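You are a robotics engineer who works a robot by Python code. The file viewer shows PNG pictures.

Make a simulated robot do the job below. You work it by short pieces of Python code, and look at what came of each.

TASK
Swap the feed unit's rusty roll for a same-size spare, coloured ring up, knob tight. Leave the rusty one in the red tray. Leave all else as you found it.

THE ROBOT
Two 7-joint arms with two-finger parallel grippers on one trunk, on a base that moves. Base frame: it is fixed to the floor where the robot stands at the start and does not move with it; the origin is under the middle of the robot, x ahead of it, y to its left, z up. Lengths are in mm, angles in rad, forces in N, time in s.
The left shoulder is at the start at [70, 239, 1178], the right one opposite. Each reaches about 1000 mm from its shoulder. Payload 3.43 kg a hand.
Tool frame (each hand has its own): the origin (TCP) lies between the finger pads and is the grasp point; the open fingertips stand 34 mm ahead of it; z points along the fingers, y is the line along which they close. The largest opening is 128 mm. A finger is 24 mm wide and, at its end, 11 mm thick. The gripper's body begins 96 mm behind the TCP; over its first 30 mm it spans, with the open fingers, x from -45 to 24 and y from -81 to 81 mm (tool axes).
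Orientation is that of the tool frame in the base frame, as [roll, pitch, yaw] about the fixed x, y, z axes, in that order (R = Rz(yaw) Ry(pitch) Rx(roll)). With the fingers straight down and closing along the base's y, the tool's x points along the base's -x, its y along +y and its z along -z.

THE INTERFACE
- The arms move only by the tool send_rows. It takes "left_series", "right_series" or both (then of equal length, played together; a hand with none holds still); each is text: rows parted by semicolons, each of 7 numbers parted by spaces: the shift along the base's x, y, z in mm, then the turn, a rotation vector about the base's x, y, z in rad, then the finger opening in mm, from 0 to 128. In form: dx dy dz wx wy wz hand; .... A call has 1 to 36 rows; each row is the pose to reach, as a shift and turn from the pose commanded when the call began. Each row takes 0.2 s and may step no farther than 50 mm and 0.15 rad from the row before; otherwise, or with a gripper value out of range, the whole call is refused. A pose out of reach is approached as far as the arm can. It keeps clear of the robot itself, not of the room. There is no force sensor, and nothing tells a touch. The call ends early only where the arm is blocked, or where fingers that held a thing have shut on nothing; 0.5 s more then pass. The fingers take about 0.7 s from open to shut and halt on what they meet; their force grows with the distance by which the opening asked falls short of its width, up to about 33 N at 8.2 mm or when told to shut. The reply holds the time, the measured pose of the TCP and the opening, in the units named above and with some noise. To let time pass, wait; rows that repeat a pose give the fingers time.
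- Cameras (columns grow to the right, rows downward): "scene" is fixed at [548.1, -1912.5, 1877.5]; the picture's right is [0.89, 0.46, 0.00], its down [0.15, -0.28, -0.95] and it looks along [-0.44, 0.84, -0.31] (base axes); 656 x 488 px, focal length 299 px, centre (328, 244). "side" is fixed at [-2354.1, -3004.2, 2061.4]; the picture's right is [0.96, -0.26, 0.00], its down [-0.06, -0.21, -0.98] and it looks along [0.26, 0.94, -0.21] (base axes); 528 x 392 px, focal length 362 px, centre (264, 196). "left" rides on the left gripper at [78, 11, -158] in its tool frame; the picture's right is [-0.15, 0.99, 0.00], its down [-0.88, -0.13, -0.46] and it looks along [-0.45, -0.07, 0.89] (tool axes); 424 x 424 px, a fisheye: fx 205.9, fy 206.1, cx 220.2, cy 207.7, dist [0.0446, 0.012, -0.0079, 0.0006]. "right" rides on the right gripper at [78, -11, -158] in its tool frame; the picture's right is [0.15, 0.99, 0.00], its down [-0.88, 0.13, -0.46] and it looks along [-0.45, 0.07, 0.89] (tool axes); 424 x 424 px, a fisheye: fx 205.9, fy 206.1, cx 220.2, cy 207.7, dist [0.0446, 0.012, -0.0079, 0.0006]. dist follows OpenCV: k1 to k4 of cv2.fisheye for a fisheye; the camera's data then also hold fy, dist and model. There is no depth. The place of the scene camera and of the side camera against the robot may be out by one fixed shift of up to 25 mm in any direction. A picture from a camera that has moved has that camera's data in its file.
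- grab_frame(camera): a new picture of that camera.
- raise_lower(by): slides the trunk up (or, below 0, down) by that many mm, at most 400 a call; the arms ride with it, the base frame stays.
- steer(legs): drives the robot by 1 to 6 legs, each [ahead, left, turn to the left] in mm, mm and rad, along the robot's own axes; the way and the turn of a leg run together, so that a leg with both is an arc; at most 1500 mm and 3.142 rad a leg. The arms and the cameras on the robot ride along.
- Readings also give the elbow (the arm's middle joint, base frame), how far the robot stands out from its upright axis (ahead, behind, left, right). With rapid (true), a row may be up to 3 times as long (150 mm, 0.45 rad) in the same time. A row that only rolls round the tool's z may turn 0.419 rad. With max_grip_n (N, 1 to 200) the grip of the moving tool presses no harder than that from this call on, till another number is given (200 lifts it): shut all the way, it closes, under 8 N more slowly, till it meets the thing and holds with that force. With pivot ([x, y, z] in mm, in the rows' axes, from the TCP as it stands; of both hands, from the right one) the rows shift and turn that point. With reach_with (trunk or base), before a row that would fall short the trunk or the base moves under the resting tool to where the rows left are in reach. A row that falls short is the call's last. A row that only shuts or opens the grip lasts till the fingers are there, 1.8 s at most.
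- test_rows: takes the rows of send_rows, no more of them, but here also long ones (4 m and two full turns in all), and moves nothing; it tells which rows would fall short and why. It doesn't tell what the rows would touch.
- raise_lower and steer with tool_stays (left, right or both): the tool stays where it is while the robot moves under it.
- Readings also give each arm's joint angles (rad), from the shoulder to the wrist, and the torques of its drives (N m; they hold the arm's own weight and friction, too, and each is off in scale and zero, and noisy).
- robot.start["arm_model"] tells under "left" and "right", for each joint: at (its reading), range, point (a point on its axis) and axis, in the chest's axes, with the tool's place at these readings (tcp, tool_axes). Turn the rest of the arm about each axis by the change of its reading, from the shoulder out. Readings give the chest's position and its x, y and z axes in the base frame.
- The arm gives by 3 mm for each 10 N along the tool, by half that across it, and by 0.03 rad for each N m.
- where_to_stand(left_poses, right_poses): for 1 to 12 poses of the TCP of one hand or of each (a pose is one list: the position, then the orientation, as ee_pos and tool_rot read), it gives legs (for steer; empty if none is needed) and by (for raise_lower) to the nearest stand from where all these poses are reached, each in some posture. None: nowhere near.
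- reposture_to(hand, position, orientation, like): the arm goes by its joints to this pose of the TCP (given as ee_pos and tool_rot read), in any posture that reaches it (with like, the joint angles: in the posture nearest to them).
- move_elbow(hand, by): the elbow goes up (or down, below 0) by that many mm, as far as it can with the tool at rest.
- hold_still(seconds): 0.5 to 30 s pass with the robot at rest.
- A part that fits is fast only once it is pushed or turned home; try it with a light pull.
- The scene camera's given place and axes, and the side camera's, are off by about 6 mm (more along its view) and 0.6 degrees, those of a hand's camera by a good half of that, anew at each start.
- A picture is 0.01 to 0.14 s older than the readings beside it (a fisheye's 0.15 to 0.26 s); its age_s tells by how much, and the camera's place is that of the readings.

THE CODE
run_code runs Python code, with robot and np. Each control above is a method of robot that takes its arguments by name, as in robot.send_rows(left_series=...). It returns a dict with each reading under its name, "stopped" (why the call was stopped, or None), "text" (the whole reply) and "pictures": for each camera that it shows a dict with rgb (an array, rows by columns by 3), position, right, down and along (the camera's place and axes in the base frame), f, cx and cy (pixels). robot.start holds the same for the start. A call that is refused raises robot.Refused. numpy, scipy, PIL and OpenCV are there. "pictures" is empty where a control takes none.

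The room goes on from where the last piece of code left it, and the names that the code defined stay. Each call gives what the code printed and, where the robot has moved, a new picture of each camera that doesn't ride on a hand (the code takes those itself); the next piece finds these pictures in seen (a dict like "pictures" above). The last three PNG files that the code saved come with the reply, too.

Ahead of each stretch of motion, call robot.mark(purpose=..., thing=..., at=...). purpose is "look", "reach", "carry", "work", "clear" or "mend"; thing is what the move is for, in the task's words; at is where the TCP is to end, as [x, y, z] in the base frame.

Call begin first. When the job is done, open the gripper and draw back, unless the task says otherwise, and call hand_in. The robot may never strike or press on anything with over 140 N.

Request:
begin()

```text
The code runs in /workdir/runs/start0.
clock: 0.0
left_ee_pos: [562.7, 252.1, 1126.3]
left_tool_rot: [3.14, -0.001, -3.141]
left_opening: 127.7
left_joint angles: [1.642, 0.757, -1.145, 1.834, -1.386, 2.011, -2.011]
left_joint torques: [18.56, -0.61, 6.89, -1.8, -0.21, 0.11, 0.22]
left_elbow: [398.1, 511.4, 1218.7]
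right_ee_pos: [484.2, -195.5, 1140.9]
right_tool_rot: [-3.141, -0.003, -3.141]
right_opening: 128.0
right_joint angles: [1.665, 0.691, -1.084, 2.056, -1.229, 2.009, -1.682]
right_joint torques: [21.37, -1.05, 8.58, -0.84, 0.19, 0.36, -0.16]
right_elbow: [415.6, -489.9, 1228.8]
trunk travel left (down, up): [-658.0, 282.0]
robot x, y, heading: [2.7, -3.1, -0.0]
stands out: [617.0, 299.0, 595.0, 572.0]
chest position: [5.1, 0.3, 1177.8]
chest axes: [[1.0, 0.0, -0.0042], [0.0, 1.0, -0.0002], [0.0042, 0.0002, 1.0]]
at 0 s; pictures: scene, side
```

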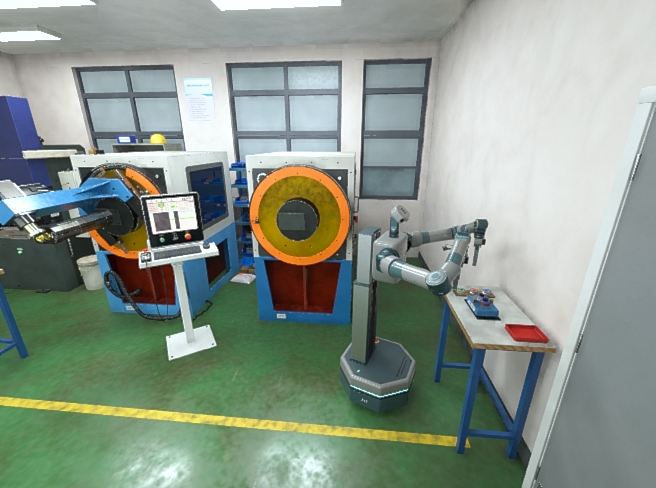

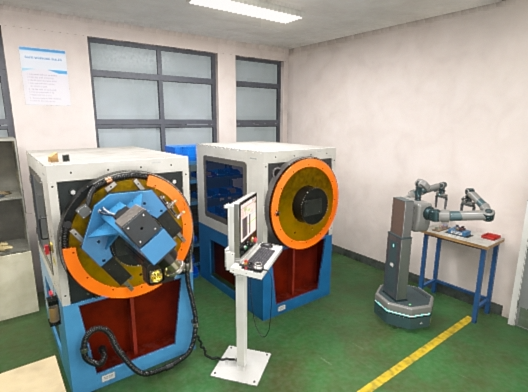

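```python
from PIL import Image
import cv2, json
print(robot.start.keys())
def save(p,name,scale=2,crop=None):
    im=Image.fromarray(np.asarray(p['rgb']).astype(np.uint8))
    if crop: im=im.crop(crop)
    im=im.resize((int(im.width*scale),int(im.height*scale)),Image.LANCZOS)
    im.save(name)
L=robot.grab_frame(camera='left');R=robot.grab_frame(camera='right')
print(L['text'])
pl=L['pictures']['left'];pr=R['pictures']['right']
print({k:v for k,v in pl.items() if k!='rgb'})
print({k:v for k,v in pr.items() if k!='rgb'})
save(pl,'l.png',2.4);save(pr,'r.png',2.4)
save(robot.start['pictures']['scene'],'s.png',7,(430,260,570,370))
print(robot.start['arm_model'])
```

```text
dict_keys(['stopped', 'text', 'clock', 'left_ee_pos', 'left_tool_rot', 'left_opening', 'left_joint angles', 'left_joint torques', 'left_elbow', 'right_ee_pos', 'right_tool_rot', 'right_opening', 'right_joint angles', 'right_joint torques', 'right_elbow', 'trunk travel left (down, up)', 'robot x, y, heading', 'stands out', 'chest position', 'chest axes', 'pictures', 'arm_model'])
taken
{'position': array([ 485.2,  264.5, 1283.1]), 'right': array([ 1.472e-01,  9.891e-01, -2.000e-04]), 'down': array([ 0.8807, -0.131 ,  0.4551]), 'along': array([ 0.4502, -0.0672, -0.8904]), 'f': 205.9, 'cx': 220.2, 'cy': 207.7, 'fy': 206.1, 'dist': array([ 0.0446,  0.012 , -0.0079,  0.0006]), 'model': 'fisheye', 'age_s': 0.198}
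{'position': array([ 407.2, -207. , 1300.3]), 'right': array([-1.455e-01,  9.894e-01, -2.000e-04]), 'down': array([0.8809, 0.1297, 0.4552]), 'along': array([ 0.4505,  0.0661, -0.8904]), 'f': 205.9, 'cx': 220.2, 'cy': 207.7, 'fy': 206.1, 'dist': array([ 0.0446,  0.012 , -0.0079,  0.0006]), 'model': 'fisheye', 'age_s': 0.17}
{'left': {'at': [1.64235, 0.75747, -1.14546, 1.83486, -1.38562, 2.01062, -2.01132], 'range': [[-1.15192, 2.96706], [-0.40143, 2.56563], [-2.56563, 2.56563], [0.03491, 2.51327], [-2.86234, 2.86234], [-2.00713, 2.00713], [-3.00197, 3.00197]], 'point': [[65.1, 163.1, 0.7], [65.1, 239.2, 0.7], [158.2, 327.5, 7.8], [394.8, 512.0, 39.3], [464.0, 439.8, 91.0], [551.7, 252.5, 189.1], [552.1, 252.6, 134.1]], 'axis': [[0.0, -1.0, -0.0002], [-0.0757, -0.0002, 0.9971], [-0.7245, -0.6871, -0.0551], [0.3516, -0.2997, -0.8869], [-0.3832, 0.8183, -0.4284], [0.9043, 0.4269, 0.0066], [-0.0072, -0.0002, 1.0]], 'slides': [False, False, False, False, False, False, False], 'tcp': [553.4, 252.6, -46.9], 'tool_axes': [[-1.0, -0.0005, -0.0072], [-0.0005, 1.0, 0.0002], [0.0072, 0.0002, -1.0]]}, 'right': {'at': [1.66574, 0.6908, -1.08472, 2.05582, -1.22906, 2.00905, -1.68197], 'range': [[-1.15192, 2.96706], [-0.40143, 2.56563], [-2.56563, 2.56563], [0.03491, 2.51327], [-2.86234, 2.86234], [-2.00713, 2.00713], [-3.00197, 3.00197]], 'point': [[65.1, -163.5, 0.6], [65.1, -239.6, 0.6], [163.7, -321.5, 10.4], [410.4, -490.4, 50.2], [450.9, -401.5, 106.1], [473.2, -195.5, 203.5], [473.6, -195.5, 148.5]], 'axis': [[0.0, -1.0, -0.0002], [0.0989, 0.0002, -0.9951], [0.7669, -0.6372, 0.0762], [-0.3837, -0.3602, 0.8503], [0.0975, 0.8999, 0.4252], [-0.9938, 0.1111, -0.0073], [0.0074, 0.0, -1.0]], 'slides': [False, False, False, False, False, False, False], 'tcp': [475.0, -195.5, -32.5], 'tool_axes':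 [[-1.0, 0.0002, -0.0074], [0.0002, 1.0, 0.0], [0.0074, 0.0, -1.0]]}}
at 0 s; pictures: l.png, r.png, s.png
```

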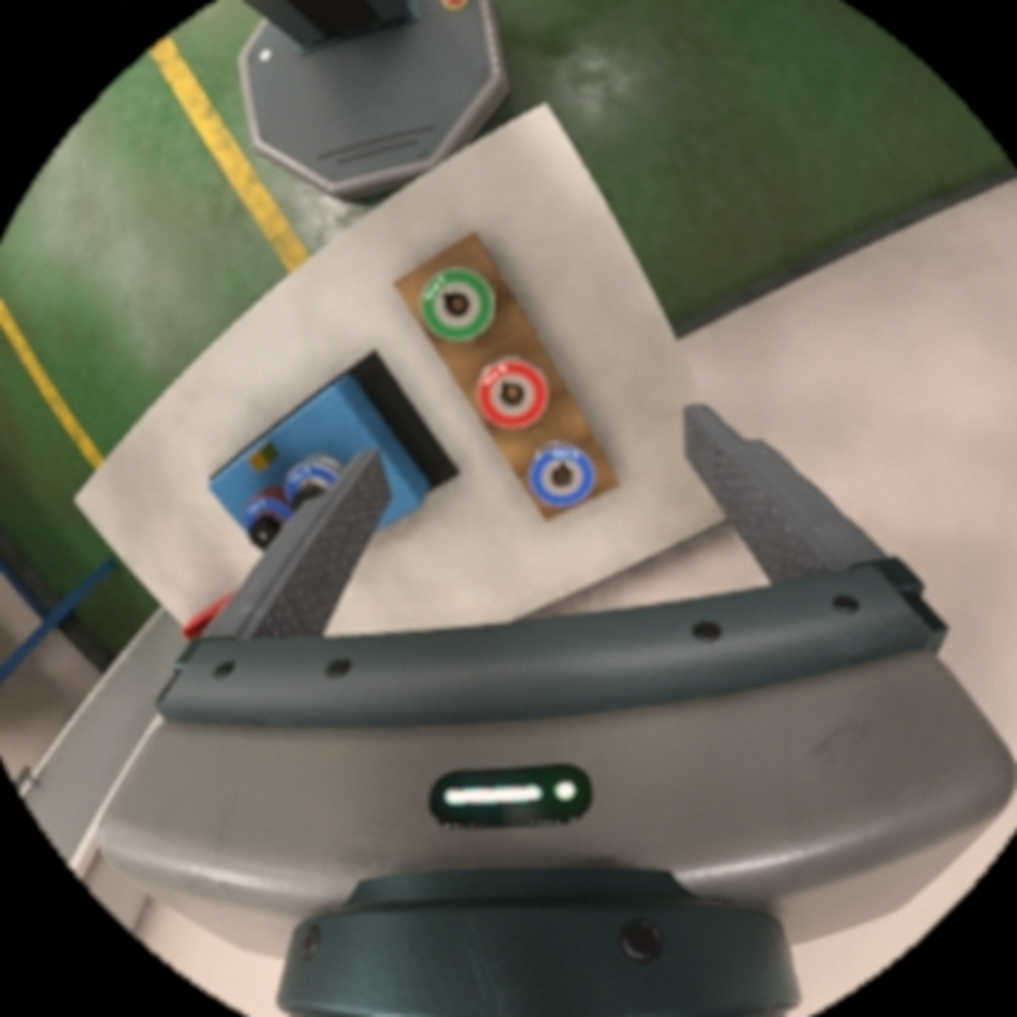

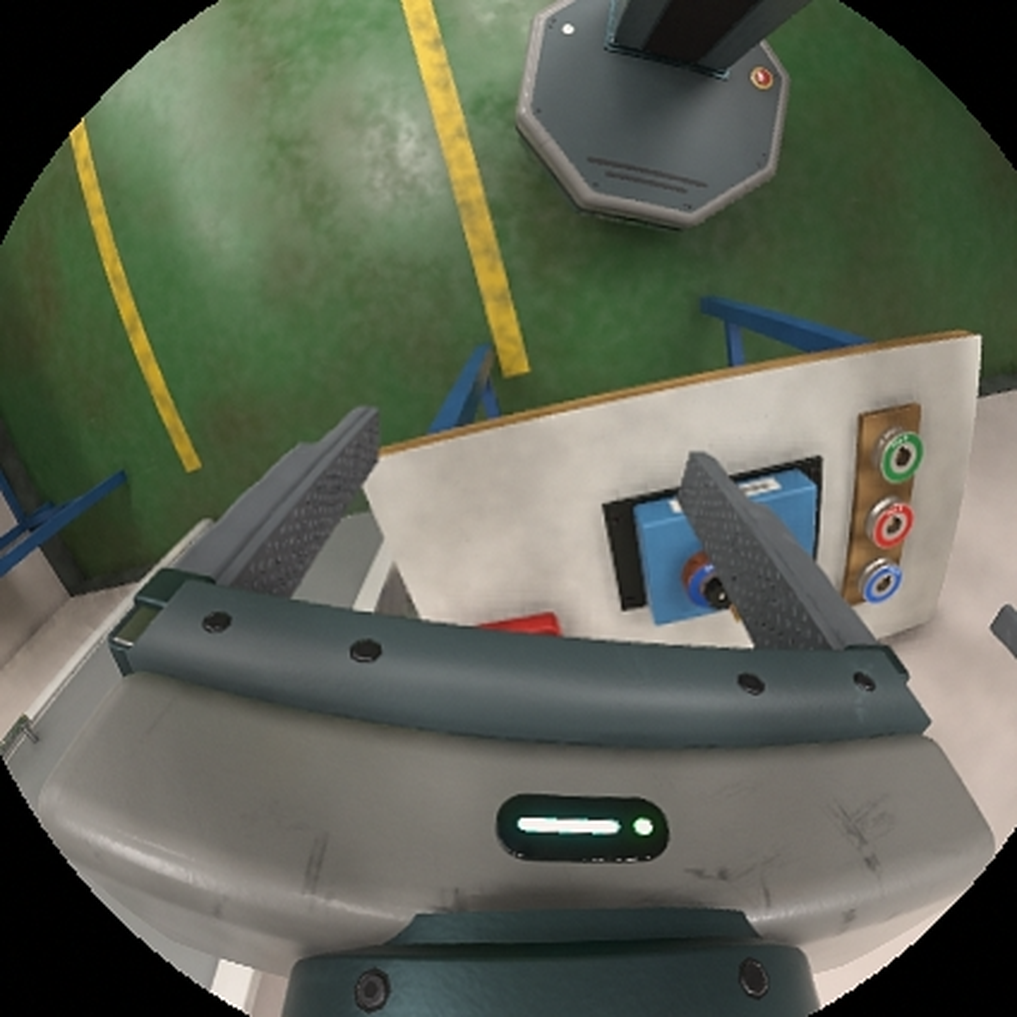

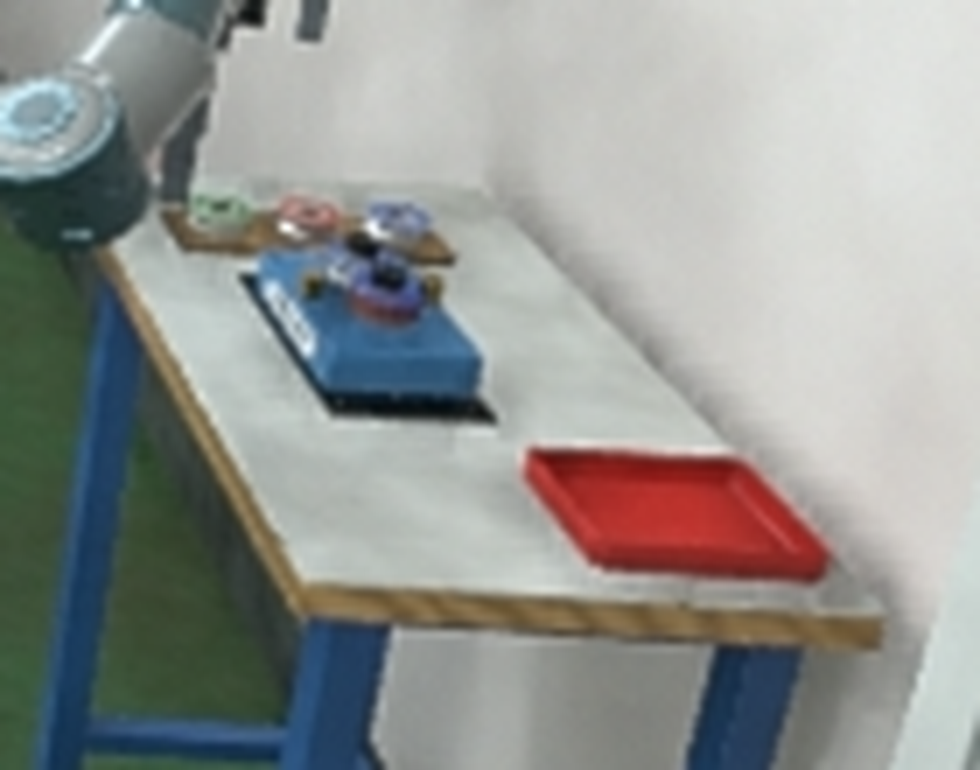

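```python
from scipy.spatial.transform import Rotation as Rot
def ray(p,u,v):
    if p.get('model')=='fisheye':
        x=(u-p['cx'])/p['f'];y=(v-p['cy'])/p['fy'];td=np.hypot(x,y);k=p['dist'];t=td
        for _ in range(20):
            f=t*(1+k[0]*t**2+k[1]*t**4+k[2]*t**6+k[3]*t**8)-td
            t-=f/(1+3*k[0]*t**2+5*k[1]*t**4+7*k[2]*t**6+9*k[3]*t**8)
        d=np.array([x/max(td,1e-9)*np.sin(t),y/max(td,1e-9)*np.sin(t),np.cos(t)])
    else:
        d=np.array([(u-p['cx'])/p['f'],(v-p['cy'])/p['f'],1.]);d/=np.linalg.norm(d)
    w=d[0]*np.array(p['right'])+d[1]*np.array(p['down'])+d[2]*np.array(p['along'])
    return np.array(p['position'],float),w/np.linalg.norm(w)
def proj(p,P):
    P=np.asarray(P,float);d=P-np.array(p['position'])
    x=d@np.array(p['right']);y=d@np.array(p['down']);z=d@np.array(p['along'])
    if p.get('model')=='fisheye':
        r=np.hypot(x,y);t=np.arctan2(r,z);k=p['dist']
        td=t*(1+k[0]*t**2+k[1]*t**4+k[2]*t**6+k[3]*t**8)
        return np.stack([p['cx']+p['f']*td*x/np.maximum(r,1e-9),p['cy']+p['fy']*td*y/np.maximum(r,1e-9)],-1)
    return np.stack([p['cx']+p['f']*x/z,p['cy']+p['f']*y/z],-1)
def tri(*obs):
    A=np.zeros((3,3));b=np.zeros(3);rs=[]
    for p,u,v in obs:
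        o,d=ray(p,u,v);M=np.eye(3)-np.outer(d,d);A+=M;b+=M@o;rs.append((o,M))
    X=np.linalg.solve(A,b)
    return X.round(1),[round(float(np.linalg.norm(M@(X-o))),1) for o,M in rs]
def onz(p,u,v,z):
    o,d=ray(p,u,v);return (o+d*(z-o[2])/d[2]).round(1)
def ortho(p,z,xr,yr,res=0.5,grid=50):
    # view from above as robot sees it: up = +x, left = +y
    xs=np.arange(xr[1],xr[0],-res);ys=np.arange(yr[1],yr[0],-res)
    X,Y=np.meshgrid(xs,ys,indexing='ij')
    uv=proj(p,np.stack([X,Y,np.full_like(X,z)],-1)).astype(np.float32)
    im=cv2.remap(np.asarray(p['rgb']).astype(np.uint8),uv[...,0],uv[...,1],cv2.INTER_CUBIC)
    im=np.ascontiguousarray(im)
    if grid:
        for x in np.arange(np.ceil(xr[0]/grid)*grid,xr[1],grid):
            r=int(round((xr[1]-x)/res));cv2.line(im,(0,r),(14,r),(255,255,0),1);cv2.putText(im,str(int(x)),(16,r+4),0,0.4,(255,255,0),1)
            for y in np.arange(np.ceil(yr[0]/grid)*grid,yr[1],grid):
                c=int(round((yr[1]-y)/res));cv2.drawMarker(im,(c,r),(255,255,0),cv2.MARKER_CROSS,5,1)
        for y in np.arange(np.ceil(yr[0]/grid)*grid,yr[1],grid):
            c=int(round((yr[1]-y)/res));cv2.line(im,(c,0),(c,14),(255,255,0),1);cv2.putText(im,str(int(y)),(c-12,26),0,0.4,(255,255,0),1)
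    return im
def view(p,P,fov_mm,n=900,up=(0,0,1)):
    o=np.array(p['position'],float);a=np.array(P,float)-o;D=np.linalg.norm(a);a/=D
    r=np.cross(a,up);r/=np.linalg.norm(r);d=np.cross(a,r)
    s=np.linspace(-fov_mm/2,fov_mm/2,n);U,V=np.meshgrid(s,s)
    uv=proj(p,np.array(P,float)+U[...,None]*r+V[...,None]*d).astype(np.float32)
    return cv2.remap(np.asarray(p['rgb']).astype(np.uint8),uv[...,0],uv[...,1],cv2.INTER_CUBIC)
def sv(im,name): Image.fromarray(np.asarray(im).astype(np.uint8)).save(name)
def avg(cam,n=6):
    ps=[robot.grab_frame(camera=cam)['pictures'][cam] for _ in range(n)]
    q=dict(ps[0]);q['rgb']=np.mean([np.asarray(p['rgb'],float) for p in ps],0).round().astype(np.uint8)
    for k in ['position','right','down','along']: q[k]=np.mean([p[k] for p in ps],0)
    return q
pl0=avg('left');pr0=avg('right');ps0=avg('scene')
s=2.4
for n,a,b in [('green',(457,304),(902,456)),('red',(512,393),(893,525)),('blue',(562,475),(882,581)),('tablecorner',(547,103),(980,336)),('board',(395,283),(861,413)),('board2',(475,232),(920,404)),('plate',(376,351),(822,457))]:
    print(n,tri((pl0,a[0]/s-.3,a[1]/s-.3),(pr0,b[0]/s-.3,b[1]/s-.3)))
print(tri((pl0,264/s,535/s),(pr0,718/s,592/s)))
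save(pl0,'l.png',6,(70,80,270,250));save(pr0,'r.png',6,(240,150,400,280))
```

```text
green (array([506.4, 205. , 893. ]), [1.0, 1.0])
red (array([585. , 235.5, 894.1]), [0.2, 0.2])
blue (array([663.1, 266.7, 891.6]), [0.8, 0.8])
tablecorner (array([353.7, 298.3, 857.8]), [0.9, 0.9])
board (array([479.5, 152.8, 864.6]), [2.0, 2.0])
board2 (array([451.4, 226.1, 869.2]), [2.0, 2.0])
plate (array([534.2, 123.2, 864.7]), [0.8, 0.8])
(array([655.2,   8.6, 950.3]), [0.3, 0.3])
at 0 s; pictures: l.png, r.png
```

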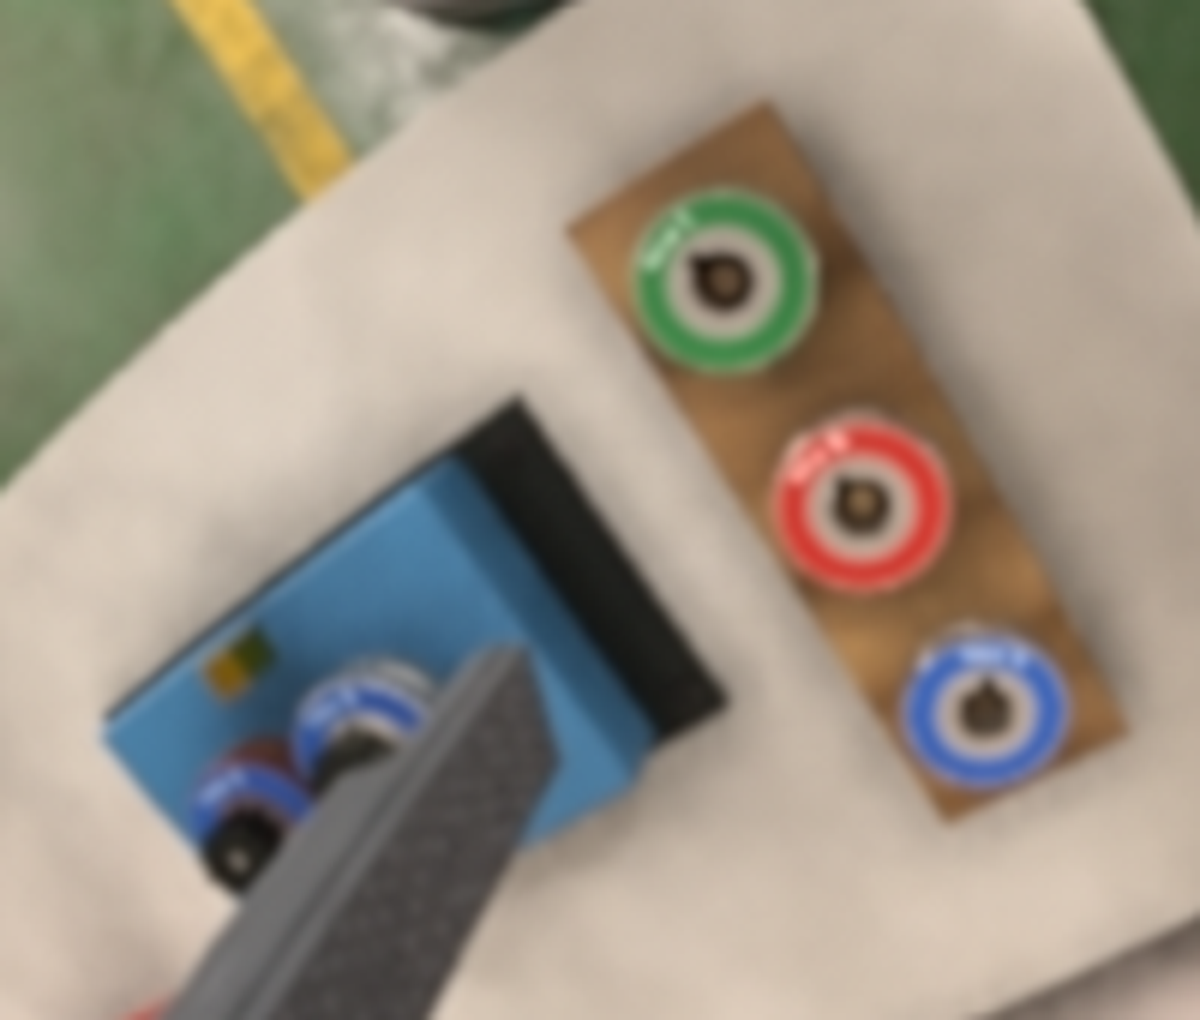

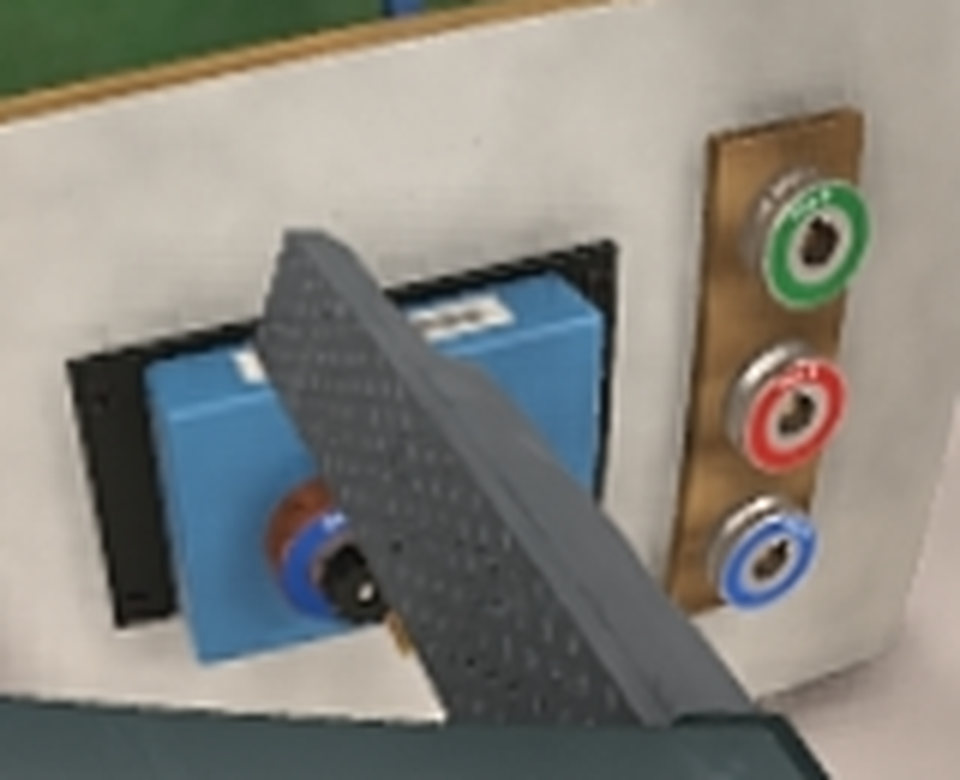

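```python
sv(ortho(pl0,893,(430,730),(120,340),0.3),'a.png')
sv(ortho(pr0,893,(430,730),(120,340),0.3),'b.png')
sv(ortho(ps0,860,(300,1100),(-650,500),1.0,100),'c.png')
for n,u,v in [('t1',528,452),('t2',748,460),('t3',830,555),('t4',590,545)]:
    print(n,onz(ps0,430+u/7-.5,260+v/7-.5,882))
print(onz(pr0,557/2.4,614/2.4,882))
print(proj(ps0,[655,8.6,950]), 430+388/7-.5,260+270/7-.5)
print(proj(ps0,[663,267,893]), 430+398/7-.5,260+212/7-.5)
```

```text
t1 [762.2 -85.3 882. ]
t2 [924.1 -13.7 882. ]
t3 [ 964.6 -137.9  882. ]
t4 [ 800.8 -209.4  882. ]
[ 755.4 -124.1  882. ]
[486.67959971 302.46826129] 484.92857142857144 298.07142857142856
[487.26844304 293.64650804] 486.35714285714283 289.7857142857143
at 0 s; pictures: a.png, b.png, c.png
```

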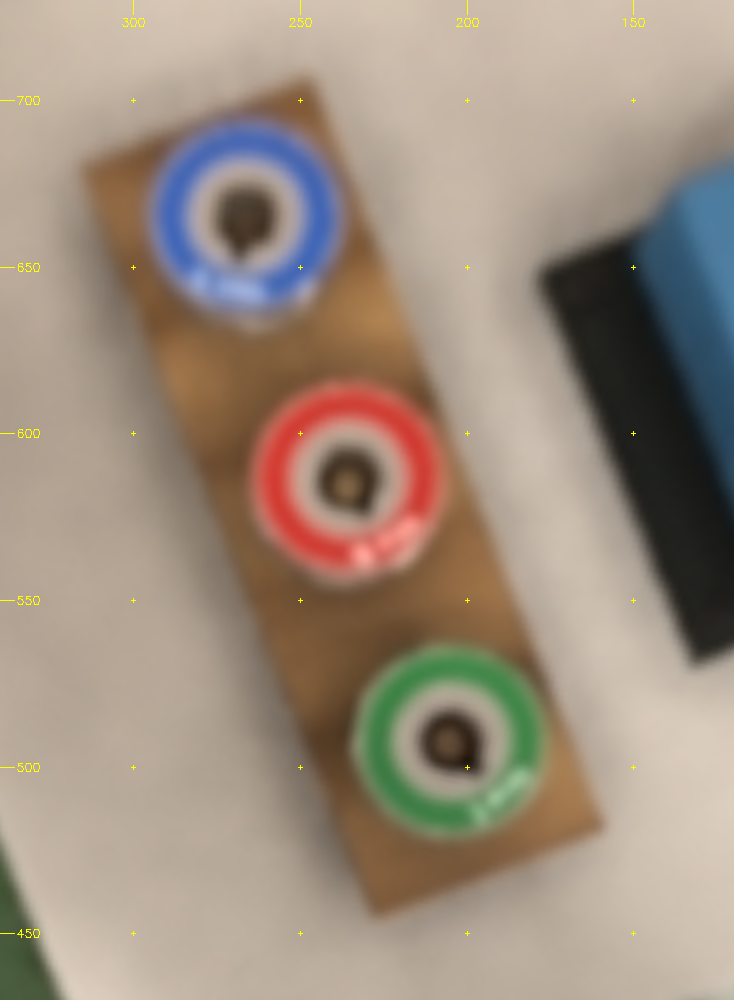

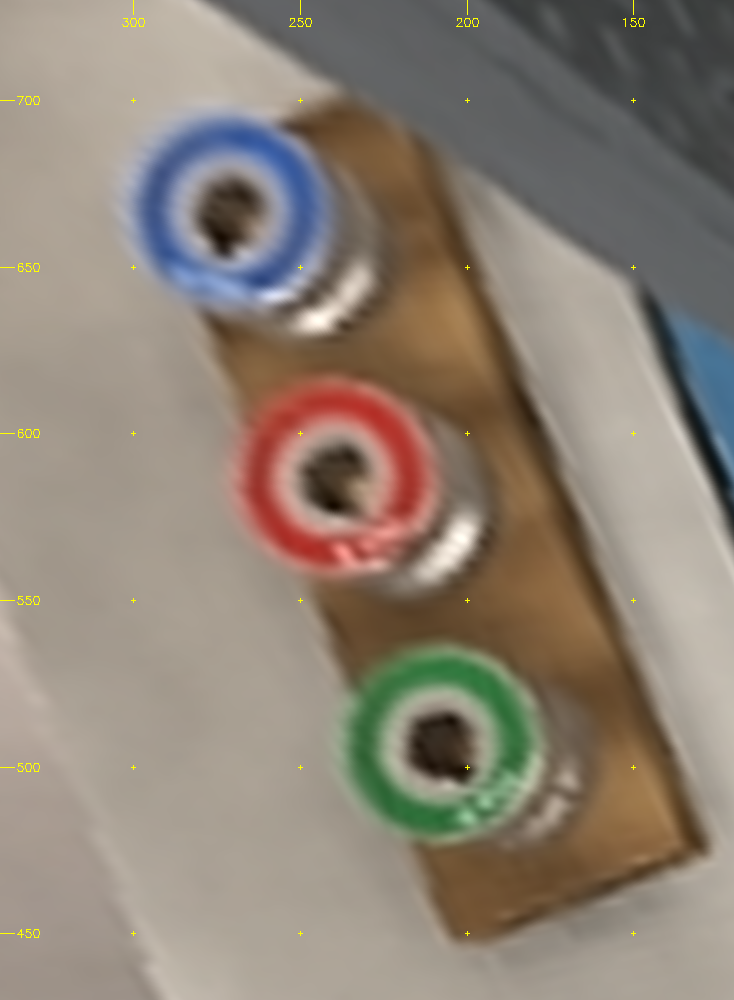

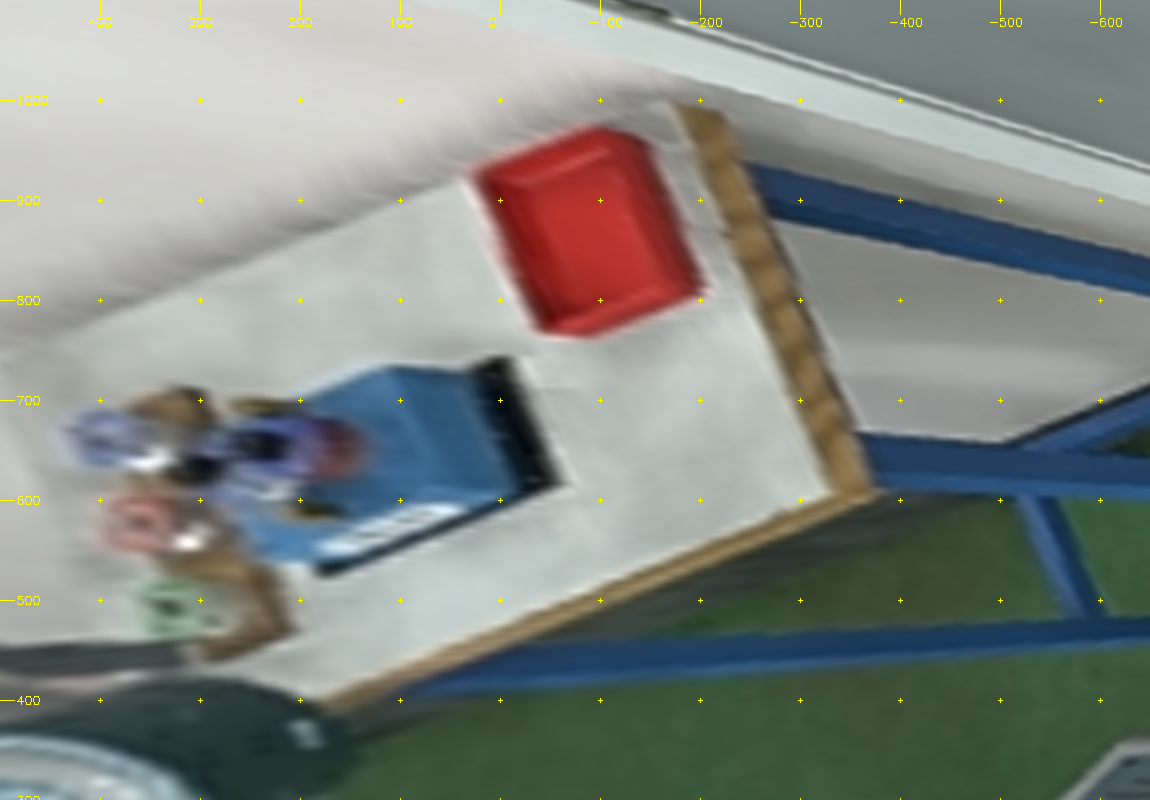

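```python
def down(psi): # fingers down, psi = turn from the start orientation
    return [np.pi,0,float((np.pi+psi+np.pi)%(2*np.pi)-np.pi)]
d=np.radians
rp=[[655,8,945]+down(d(-69)),[655,8,1030]+down(d(-69)),[860,-155,900]+down(d(-69)),[860,-155,1010]+down(d(-69)),[664,267,905]+down(d(-69)),[664,267,1030]+down(d(-69))]
lp=[[655,8,965]+down(0),[655,8,1040]+down(0)]
print(robot.where_to_stand(left_poses=lp,right_poses=rp)['text'])
save(ps0,'s.png',4,(320,200,580,470))
sd=avg('side');save(sd,'sd.png',5,(350,170,520,345))
```

```text
legs: [[150.0, 75.0, 0.0], [0.0, 0.0, 0.262]]
by: 200.0
at 0 s; pictures: scene, side, s.png, sd.png
```

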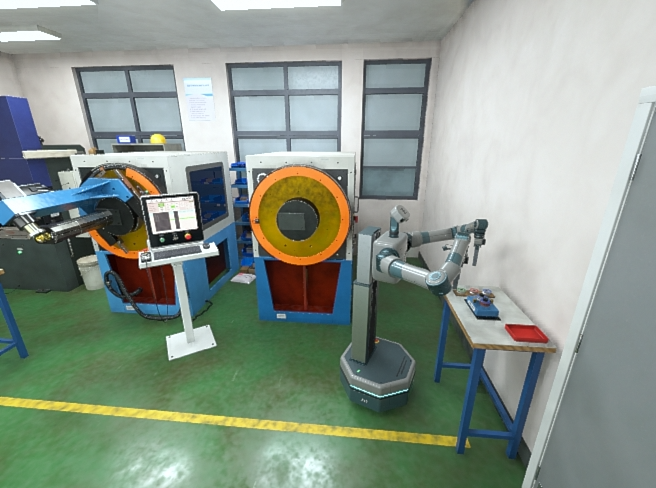

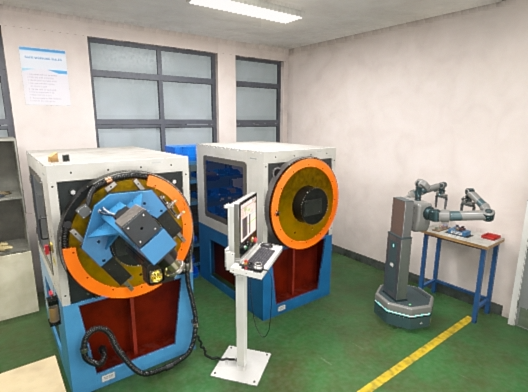

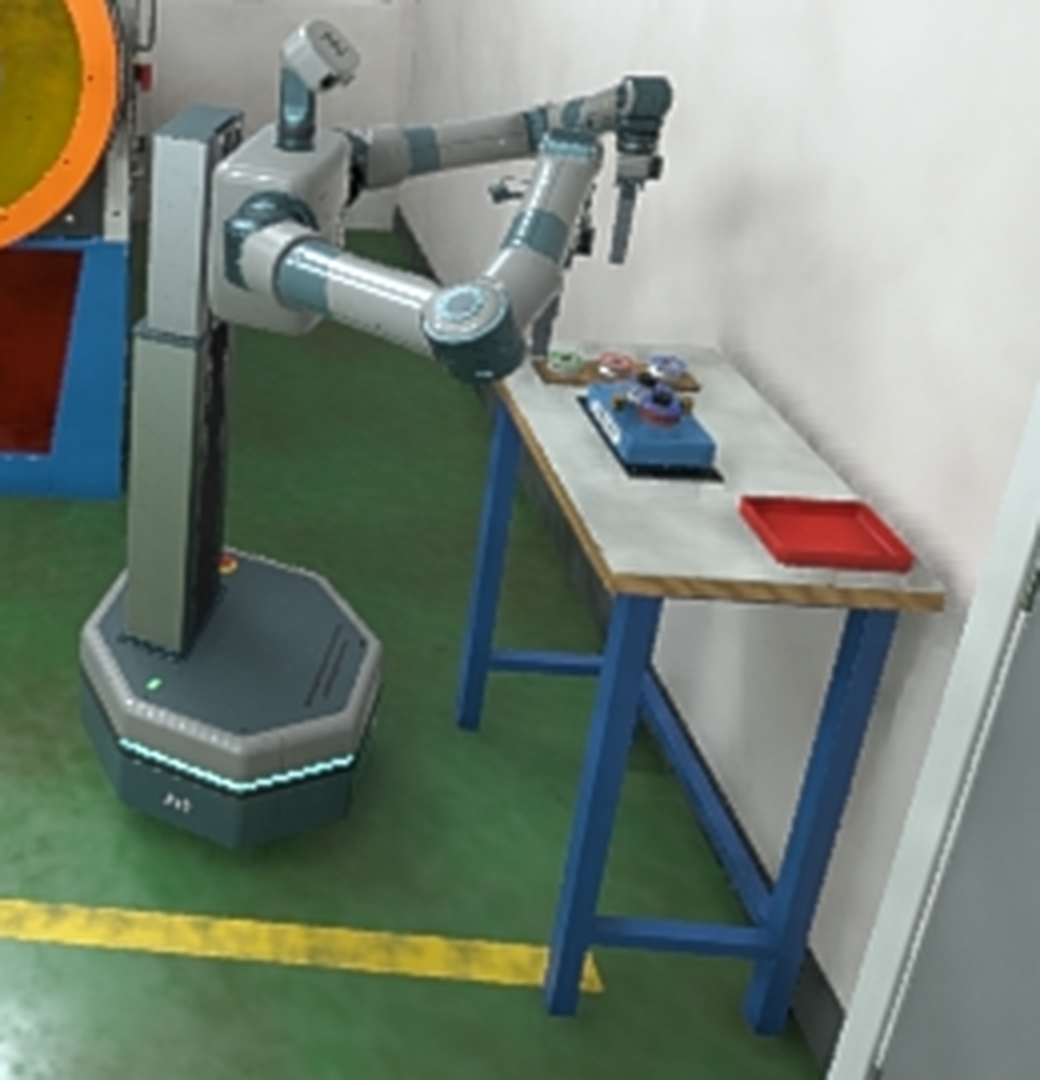

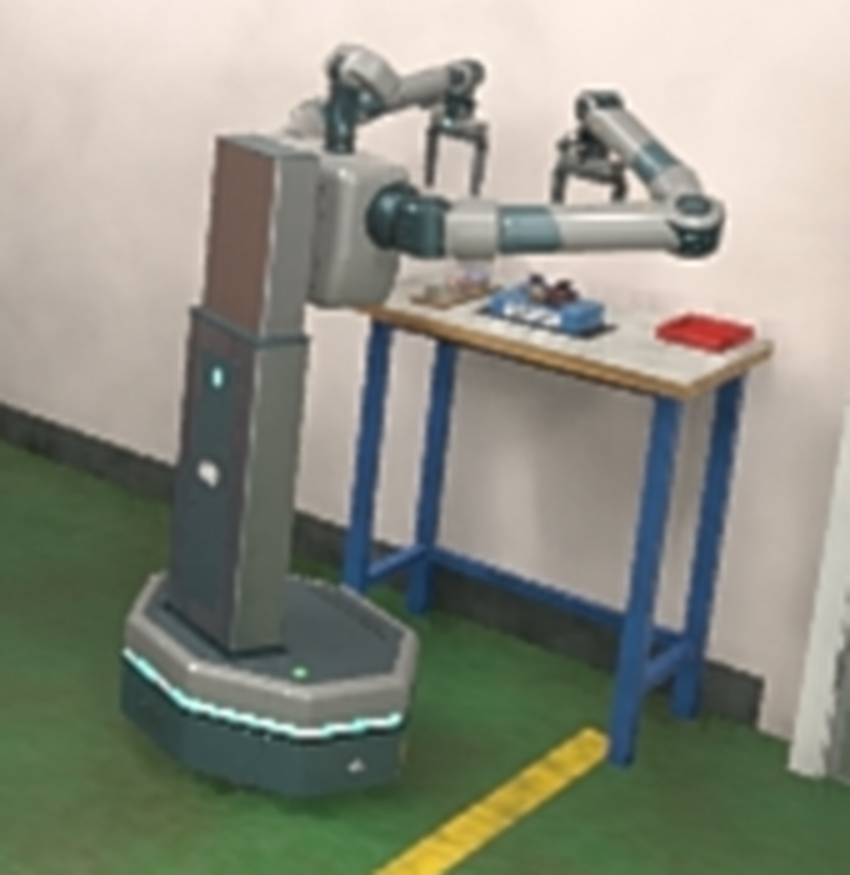

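```python
from scipy.optimize import least_squares
AM=robot.start['arm_model']
def fk(h,q):
    m=AM[h];Rm=np.eye(3);t=np.zeros(3);pts=[]
    for i in range(7):
        a=np.array(m['axis'][i]);a=a/np.linalg.norm(a);p=np.array(m['point'][i])
        pts.append(Rm@p+t)
        Ri=Rot.from_rotvec(a*(q[i]-m['at'][i])).as_matrix()
        t=t+Rm@(p-Ri@p);Rm=Rm@Ri
    return Rm@np.array(m['tcp'])+t,Rm@np.array(m['tool_axes']).T,np.array(pts)
def Rz(a): return Rot.from_rotvec([0,0,a]).as_matrix()
R0=np.diag([-1.,1,-1])
def ik(h,P,Rt,base,q0=None):
    m=AM[h];rg=np.array(m['range']);Rb=Rz(base[3])
    Pc=Rb.T@(np.array(P,float)-np.array(base[:3]));Rc=Rb.T@Rt
    if q0 is None:q0=np.clip(m['at'],rg[:,0]+.05,rg[:,1]-.05)
    mid=rg.mean(1);hw=(rg[:,1]-rg[:,0])/2
    def f(q):
        p,Rm,_=fk(h,q)
        return np.r_[p-Pc,300*Rot.from_matrix(Rm@Rc.T).as_rotvec(),1.0*((q-mid)/hw)[:6]**4,0.5*(q-q0)[:3]]
    r=least_squares(f,q0,bounds=(rg[:,0],rg[:,1]))
    return r.x,np.linalg.norm(r.fun[:6]),(Rb@fk(h,r.x)[2].T).T+np.array(base[:3])
for base in [(110,0,1178,0),(140,-20,1178,0.26),(140,-20,1260,0.26),(150,-40,1260,0.37)]:
    print(base)
    for h,P,psi in [('right',[655,8,945],-69),('right',[655,8,1030],-69),('right',[860,-155,900],-69),('right',[860,-155,1010],-69),('right',[664,267,905],-69),('right',[664,267,1030],-69),('left',[655,8,965],0),('left',[655,8,1040],0)]:
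        q,e,pts=ik(h,P,Rz(d(psi))@R0,base);print('  ',h,P,q.round(2),round(e,1),pts[3].round())
print(onz(pr0,712/2.4,305/2.4,0),onz(pr0,485/2.4,350/2.4,0))
for u,v in [(690,228),(580,207),(772,172)]: print(onz(pr0,u/2.4,v/2.4,250))
```

```text
(110, 0, 1178, 0)
   right [655, 8, 945] [ 1.65  0.27 -1.67  1.77 -1.51  1.48 -0.45] 0.0 [ 595. -324. 1209.]
   right [655, 8, 1030] [ 1.81  0.27 -1.65  1.74 -1.34  1.52 -0.48] 0.0 [ 585. -323. 1277.]
   right [860, -155, 900] [ 1.51  0.35 -1.59  1.08 -1.59  1.51 -1.21] 0.0 [ 588. -355. 1156.]
   right [860, -155, 1010] [ 1.7   0.34 -1.66  1.07 -1.44  1.6  -1.22] 0.0 [ 586. -353. 1232.]
   right [664, 267, 905] [ 1.52 -0.37 -1.61  0.99 -1.6   1.52 -0.57] 0.0 [ 563.  -55. 1158.]
   right [664, 267, 1030] [ 1.77 -0.37 -1.61  0.96 -1.35  1.59 -0.6 ] 0.0 [ 555.  -53. 1254.]
   left [655, 8, 965] [ 1.69  0.31 -1.67  1.79 -1.47  1.49 -1.67] 0.0 [ 590.  339. 1226.]
   left [655, 8, 1040] [ 1.83  0.31 -1.66  1.76 -1.32  1.52 -1.7 ] 0.0 [ 580.  338. 1285.]
(140, -20, 1178, 0.26)
   right [655, 8, 945] [ 1.64  0.55 -1.66  2.05 -1.54  1.5  -0.19] 0.0 [ 683. -328. 1205.]
   right [655, 8, 1030] [ 1.82  0.55 -1.64  2.02 -1.35  1.53 -0.22] 0.0 [ 673. -330. 1272.]
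   right [860, -155, 900] [ 1.51  0.78 -1.59  1.52 -1.61  1.51 -0.94] 0.0 [ 652. -420. 1159.]
   right [860, -155, 1010] [ 1.74  0.78 -1.66  1.51 -1.45  1.6  -0.94] 0.0 [ 649. -419. 1231.]
   right [664, 267, 905] [ 1.55 -0.06 -1.65  1.34 -1.57  1.49 -0.28] 0.0 [ 661.  -70. 1169.]
   right [664, 267, 1030] [ 1.78 -0.06 -1.64  1.32 -1.34  1.54 -0.31] 0.0 [ 651.  -71. 1268.]
   left [655, 8, 965] [ 1.69  0.06 -1.66  1.7  -1.45  1.47 -1.77] 0.0 [ 556.  330. 1231.]
   left [655, 8, 1040] [ 1.84  0.06 -1.64  1.67 -1.3   1.5  -1.81] 0.0 [ 544.  327. 1292.]
(140, -20, 1260, 0.26)
   right [655, 8, 945] [ 1.47  0.55 -1.68  2.03 -1.71  1.47 -0.19] 0.0 [ 682. -327. 1221.]
   right [655, 8, 1030] [ 1.65  0.55 -1.66  2.05 -1.53  1.5  -0.19] 0.0 [ 683. -328. 1289.]
   right [860, -155, 900] [ 1.35  0.76 -1.55  1.47 -1.72  1.43 -0.95] 0.0 [ 649. -414. 1189.]
   right [860, -155, 1010] [ 1.56  0.78 -1.61  1.53 -1.57  1.53 -0.93] 0.0 [ 652. -421. 1259.]
   right [664, 267, 905] [ 1.39 -0.07 -1.66  1.29 -1.72  1.45 -0.3 ] 0.0 [ 653.  -68. 1185.]
   right [664, 267, 1030] [ 1.63 -0.06 -1.65  1.35 -1.49  1.5  -0.28] 0.0 [ 661.  -71. 1286.]
   left [655, 8, 965] [ 1.53  0.05 -1.69  1.69 -1.62  1.45 -1.77] 0.0 [ 558.  330. 1242.]
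   left [655, 8, 1040] [ 1.68  0.06 -1.66  1.7  -1.47  1.47 -1.77] 0.0 [ 556.  330. 1307.]
(150, -40, 1260, 0.37)
   right [655, 8, 945] [ 1.46  0.64 -1.67  2.11 -1.73  1.47 -0.09] 0.0 [ 717. -322. 1219.]
   right [655, 8, 1030] [ 1.65  0.64 -1.66  2.13 -1.54  1.51 -0.08] 0.0 [ 718. -324. 1287.]
   right [860, -155, 900] [ 1.32  0.9  -1.54  1.6  -1.73  1.42 -0.86] 0.0 [ 675. -433. 1192.]
   right [860, -155, 1010] [ 1.55  0.93 -1.59  1.66 -1.58  1.54 -0.84] 0.0 [ 678. -440. 1256.]
   right [664, 267, 905] [ 1.4   0.03 -1.66  1.37 -1.72  1.45 -0.21] 0.0 [ 684.  -67. 1187.]
   right [664, 267, 1030] [ 1.64  0.04 -1.66  1.42 -1.49  1.5  -0.19] 0.0 [ 691.  -69. 1287.]
   left [655, 8, 965] [ 1.53 -0.02 -1.69  1.65 -1.62  1.46 -1.83] 0.0 [ 537.  323. 1241.]
   left [655, 8, 1040] [ 1.68 -0.02 -1.66  1.67 -1.46  1.47 -1.84] 0.0 [ 535.  323. 1307.]
[425.5 286.7   0. ] [ 648.8 -287.2    0. ]
[273.5 108.5 250. ]
[ 278.7 -122.3  250. ]
[105.2 263.9 250. ]
at 0 s; pictures: none, as the robot has not moved
```

```python
def show(r):
    print('stopped:',r['stopped'],'t',r.get('clock'))
    for k in ['left_ee_pos','left_tool_rot','left_opening','left_joint angles','left_joint torques','right_ee_pos','right_tool_rot','right_opening','right_joint angles','right_joint torques','robot x, y, heading','chest position']:
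        if k in r: print(' ',k,np.round(r[k],3).tolist())
robot.mark(purpose='reach',thing="feed unit's knob",at=[615,370,1126])
last=robot.steer(legs=[[134,-35,0.26]]);show(last)
pl1=avg('left');pr1=avg('right')
save(pl1,'l.png',2.4);save(pr1,'r.png',2.4)
sv(ortho(pr1,935,(560,740),(-60,130),0.2,10*5),'a.png')
```

```text
stopped: None t 1.9
  left_ee_pos [616.0, 372.3, 1124.9]
  left_tool_rot [-3.141, -0.005, -2.881]
  left_opening 127.7
  left_joint angles [1.642, 0.756, -1.147, 1.833, -1.386, 2.011, -2.012]
  left_joint torques [19.89, 0.79, 7.77, -1.45, -0.05, 0.16, 0.26]
  right_ee_pos [656.0, -80.1, 1140.3]
  right_tool_rot [3.141, -0.006, -2.882]
  right_opening 128.0
  right_joint angles [1.665, 0.691, -1.086, 2.054, -1.229, 2.011, -1.682]
  right_joint torques [22.03, -0.51, 9.16, -0.35, 0.32, 0.39, -0.09]
  robot x, y, heading [133.4, -18.9, 0.259]
  chest position [142.5, -15.6, 1178.2]
at 2 s; pictures: scene, side, l.png, r.png, a.png
```

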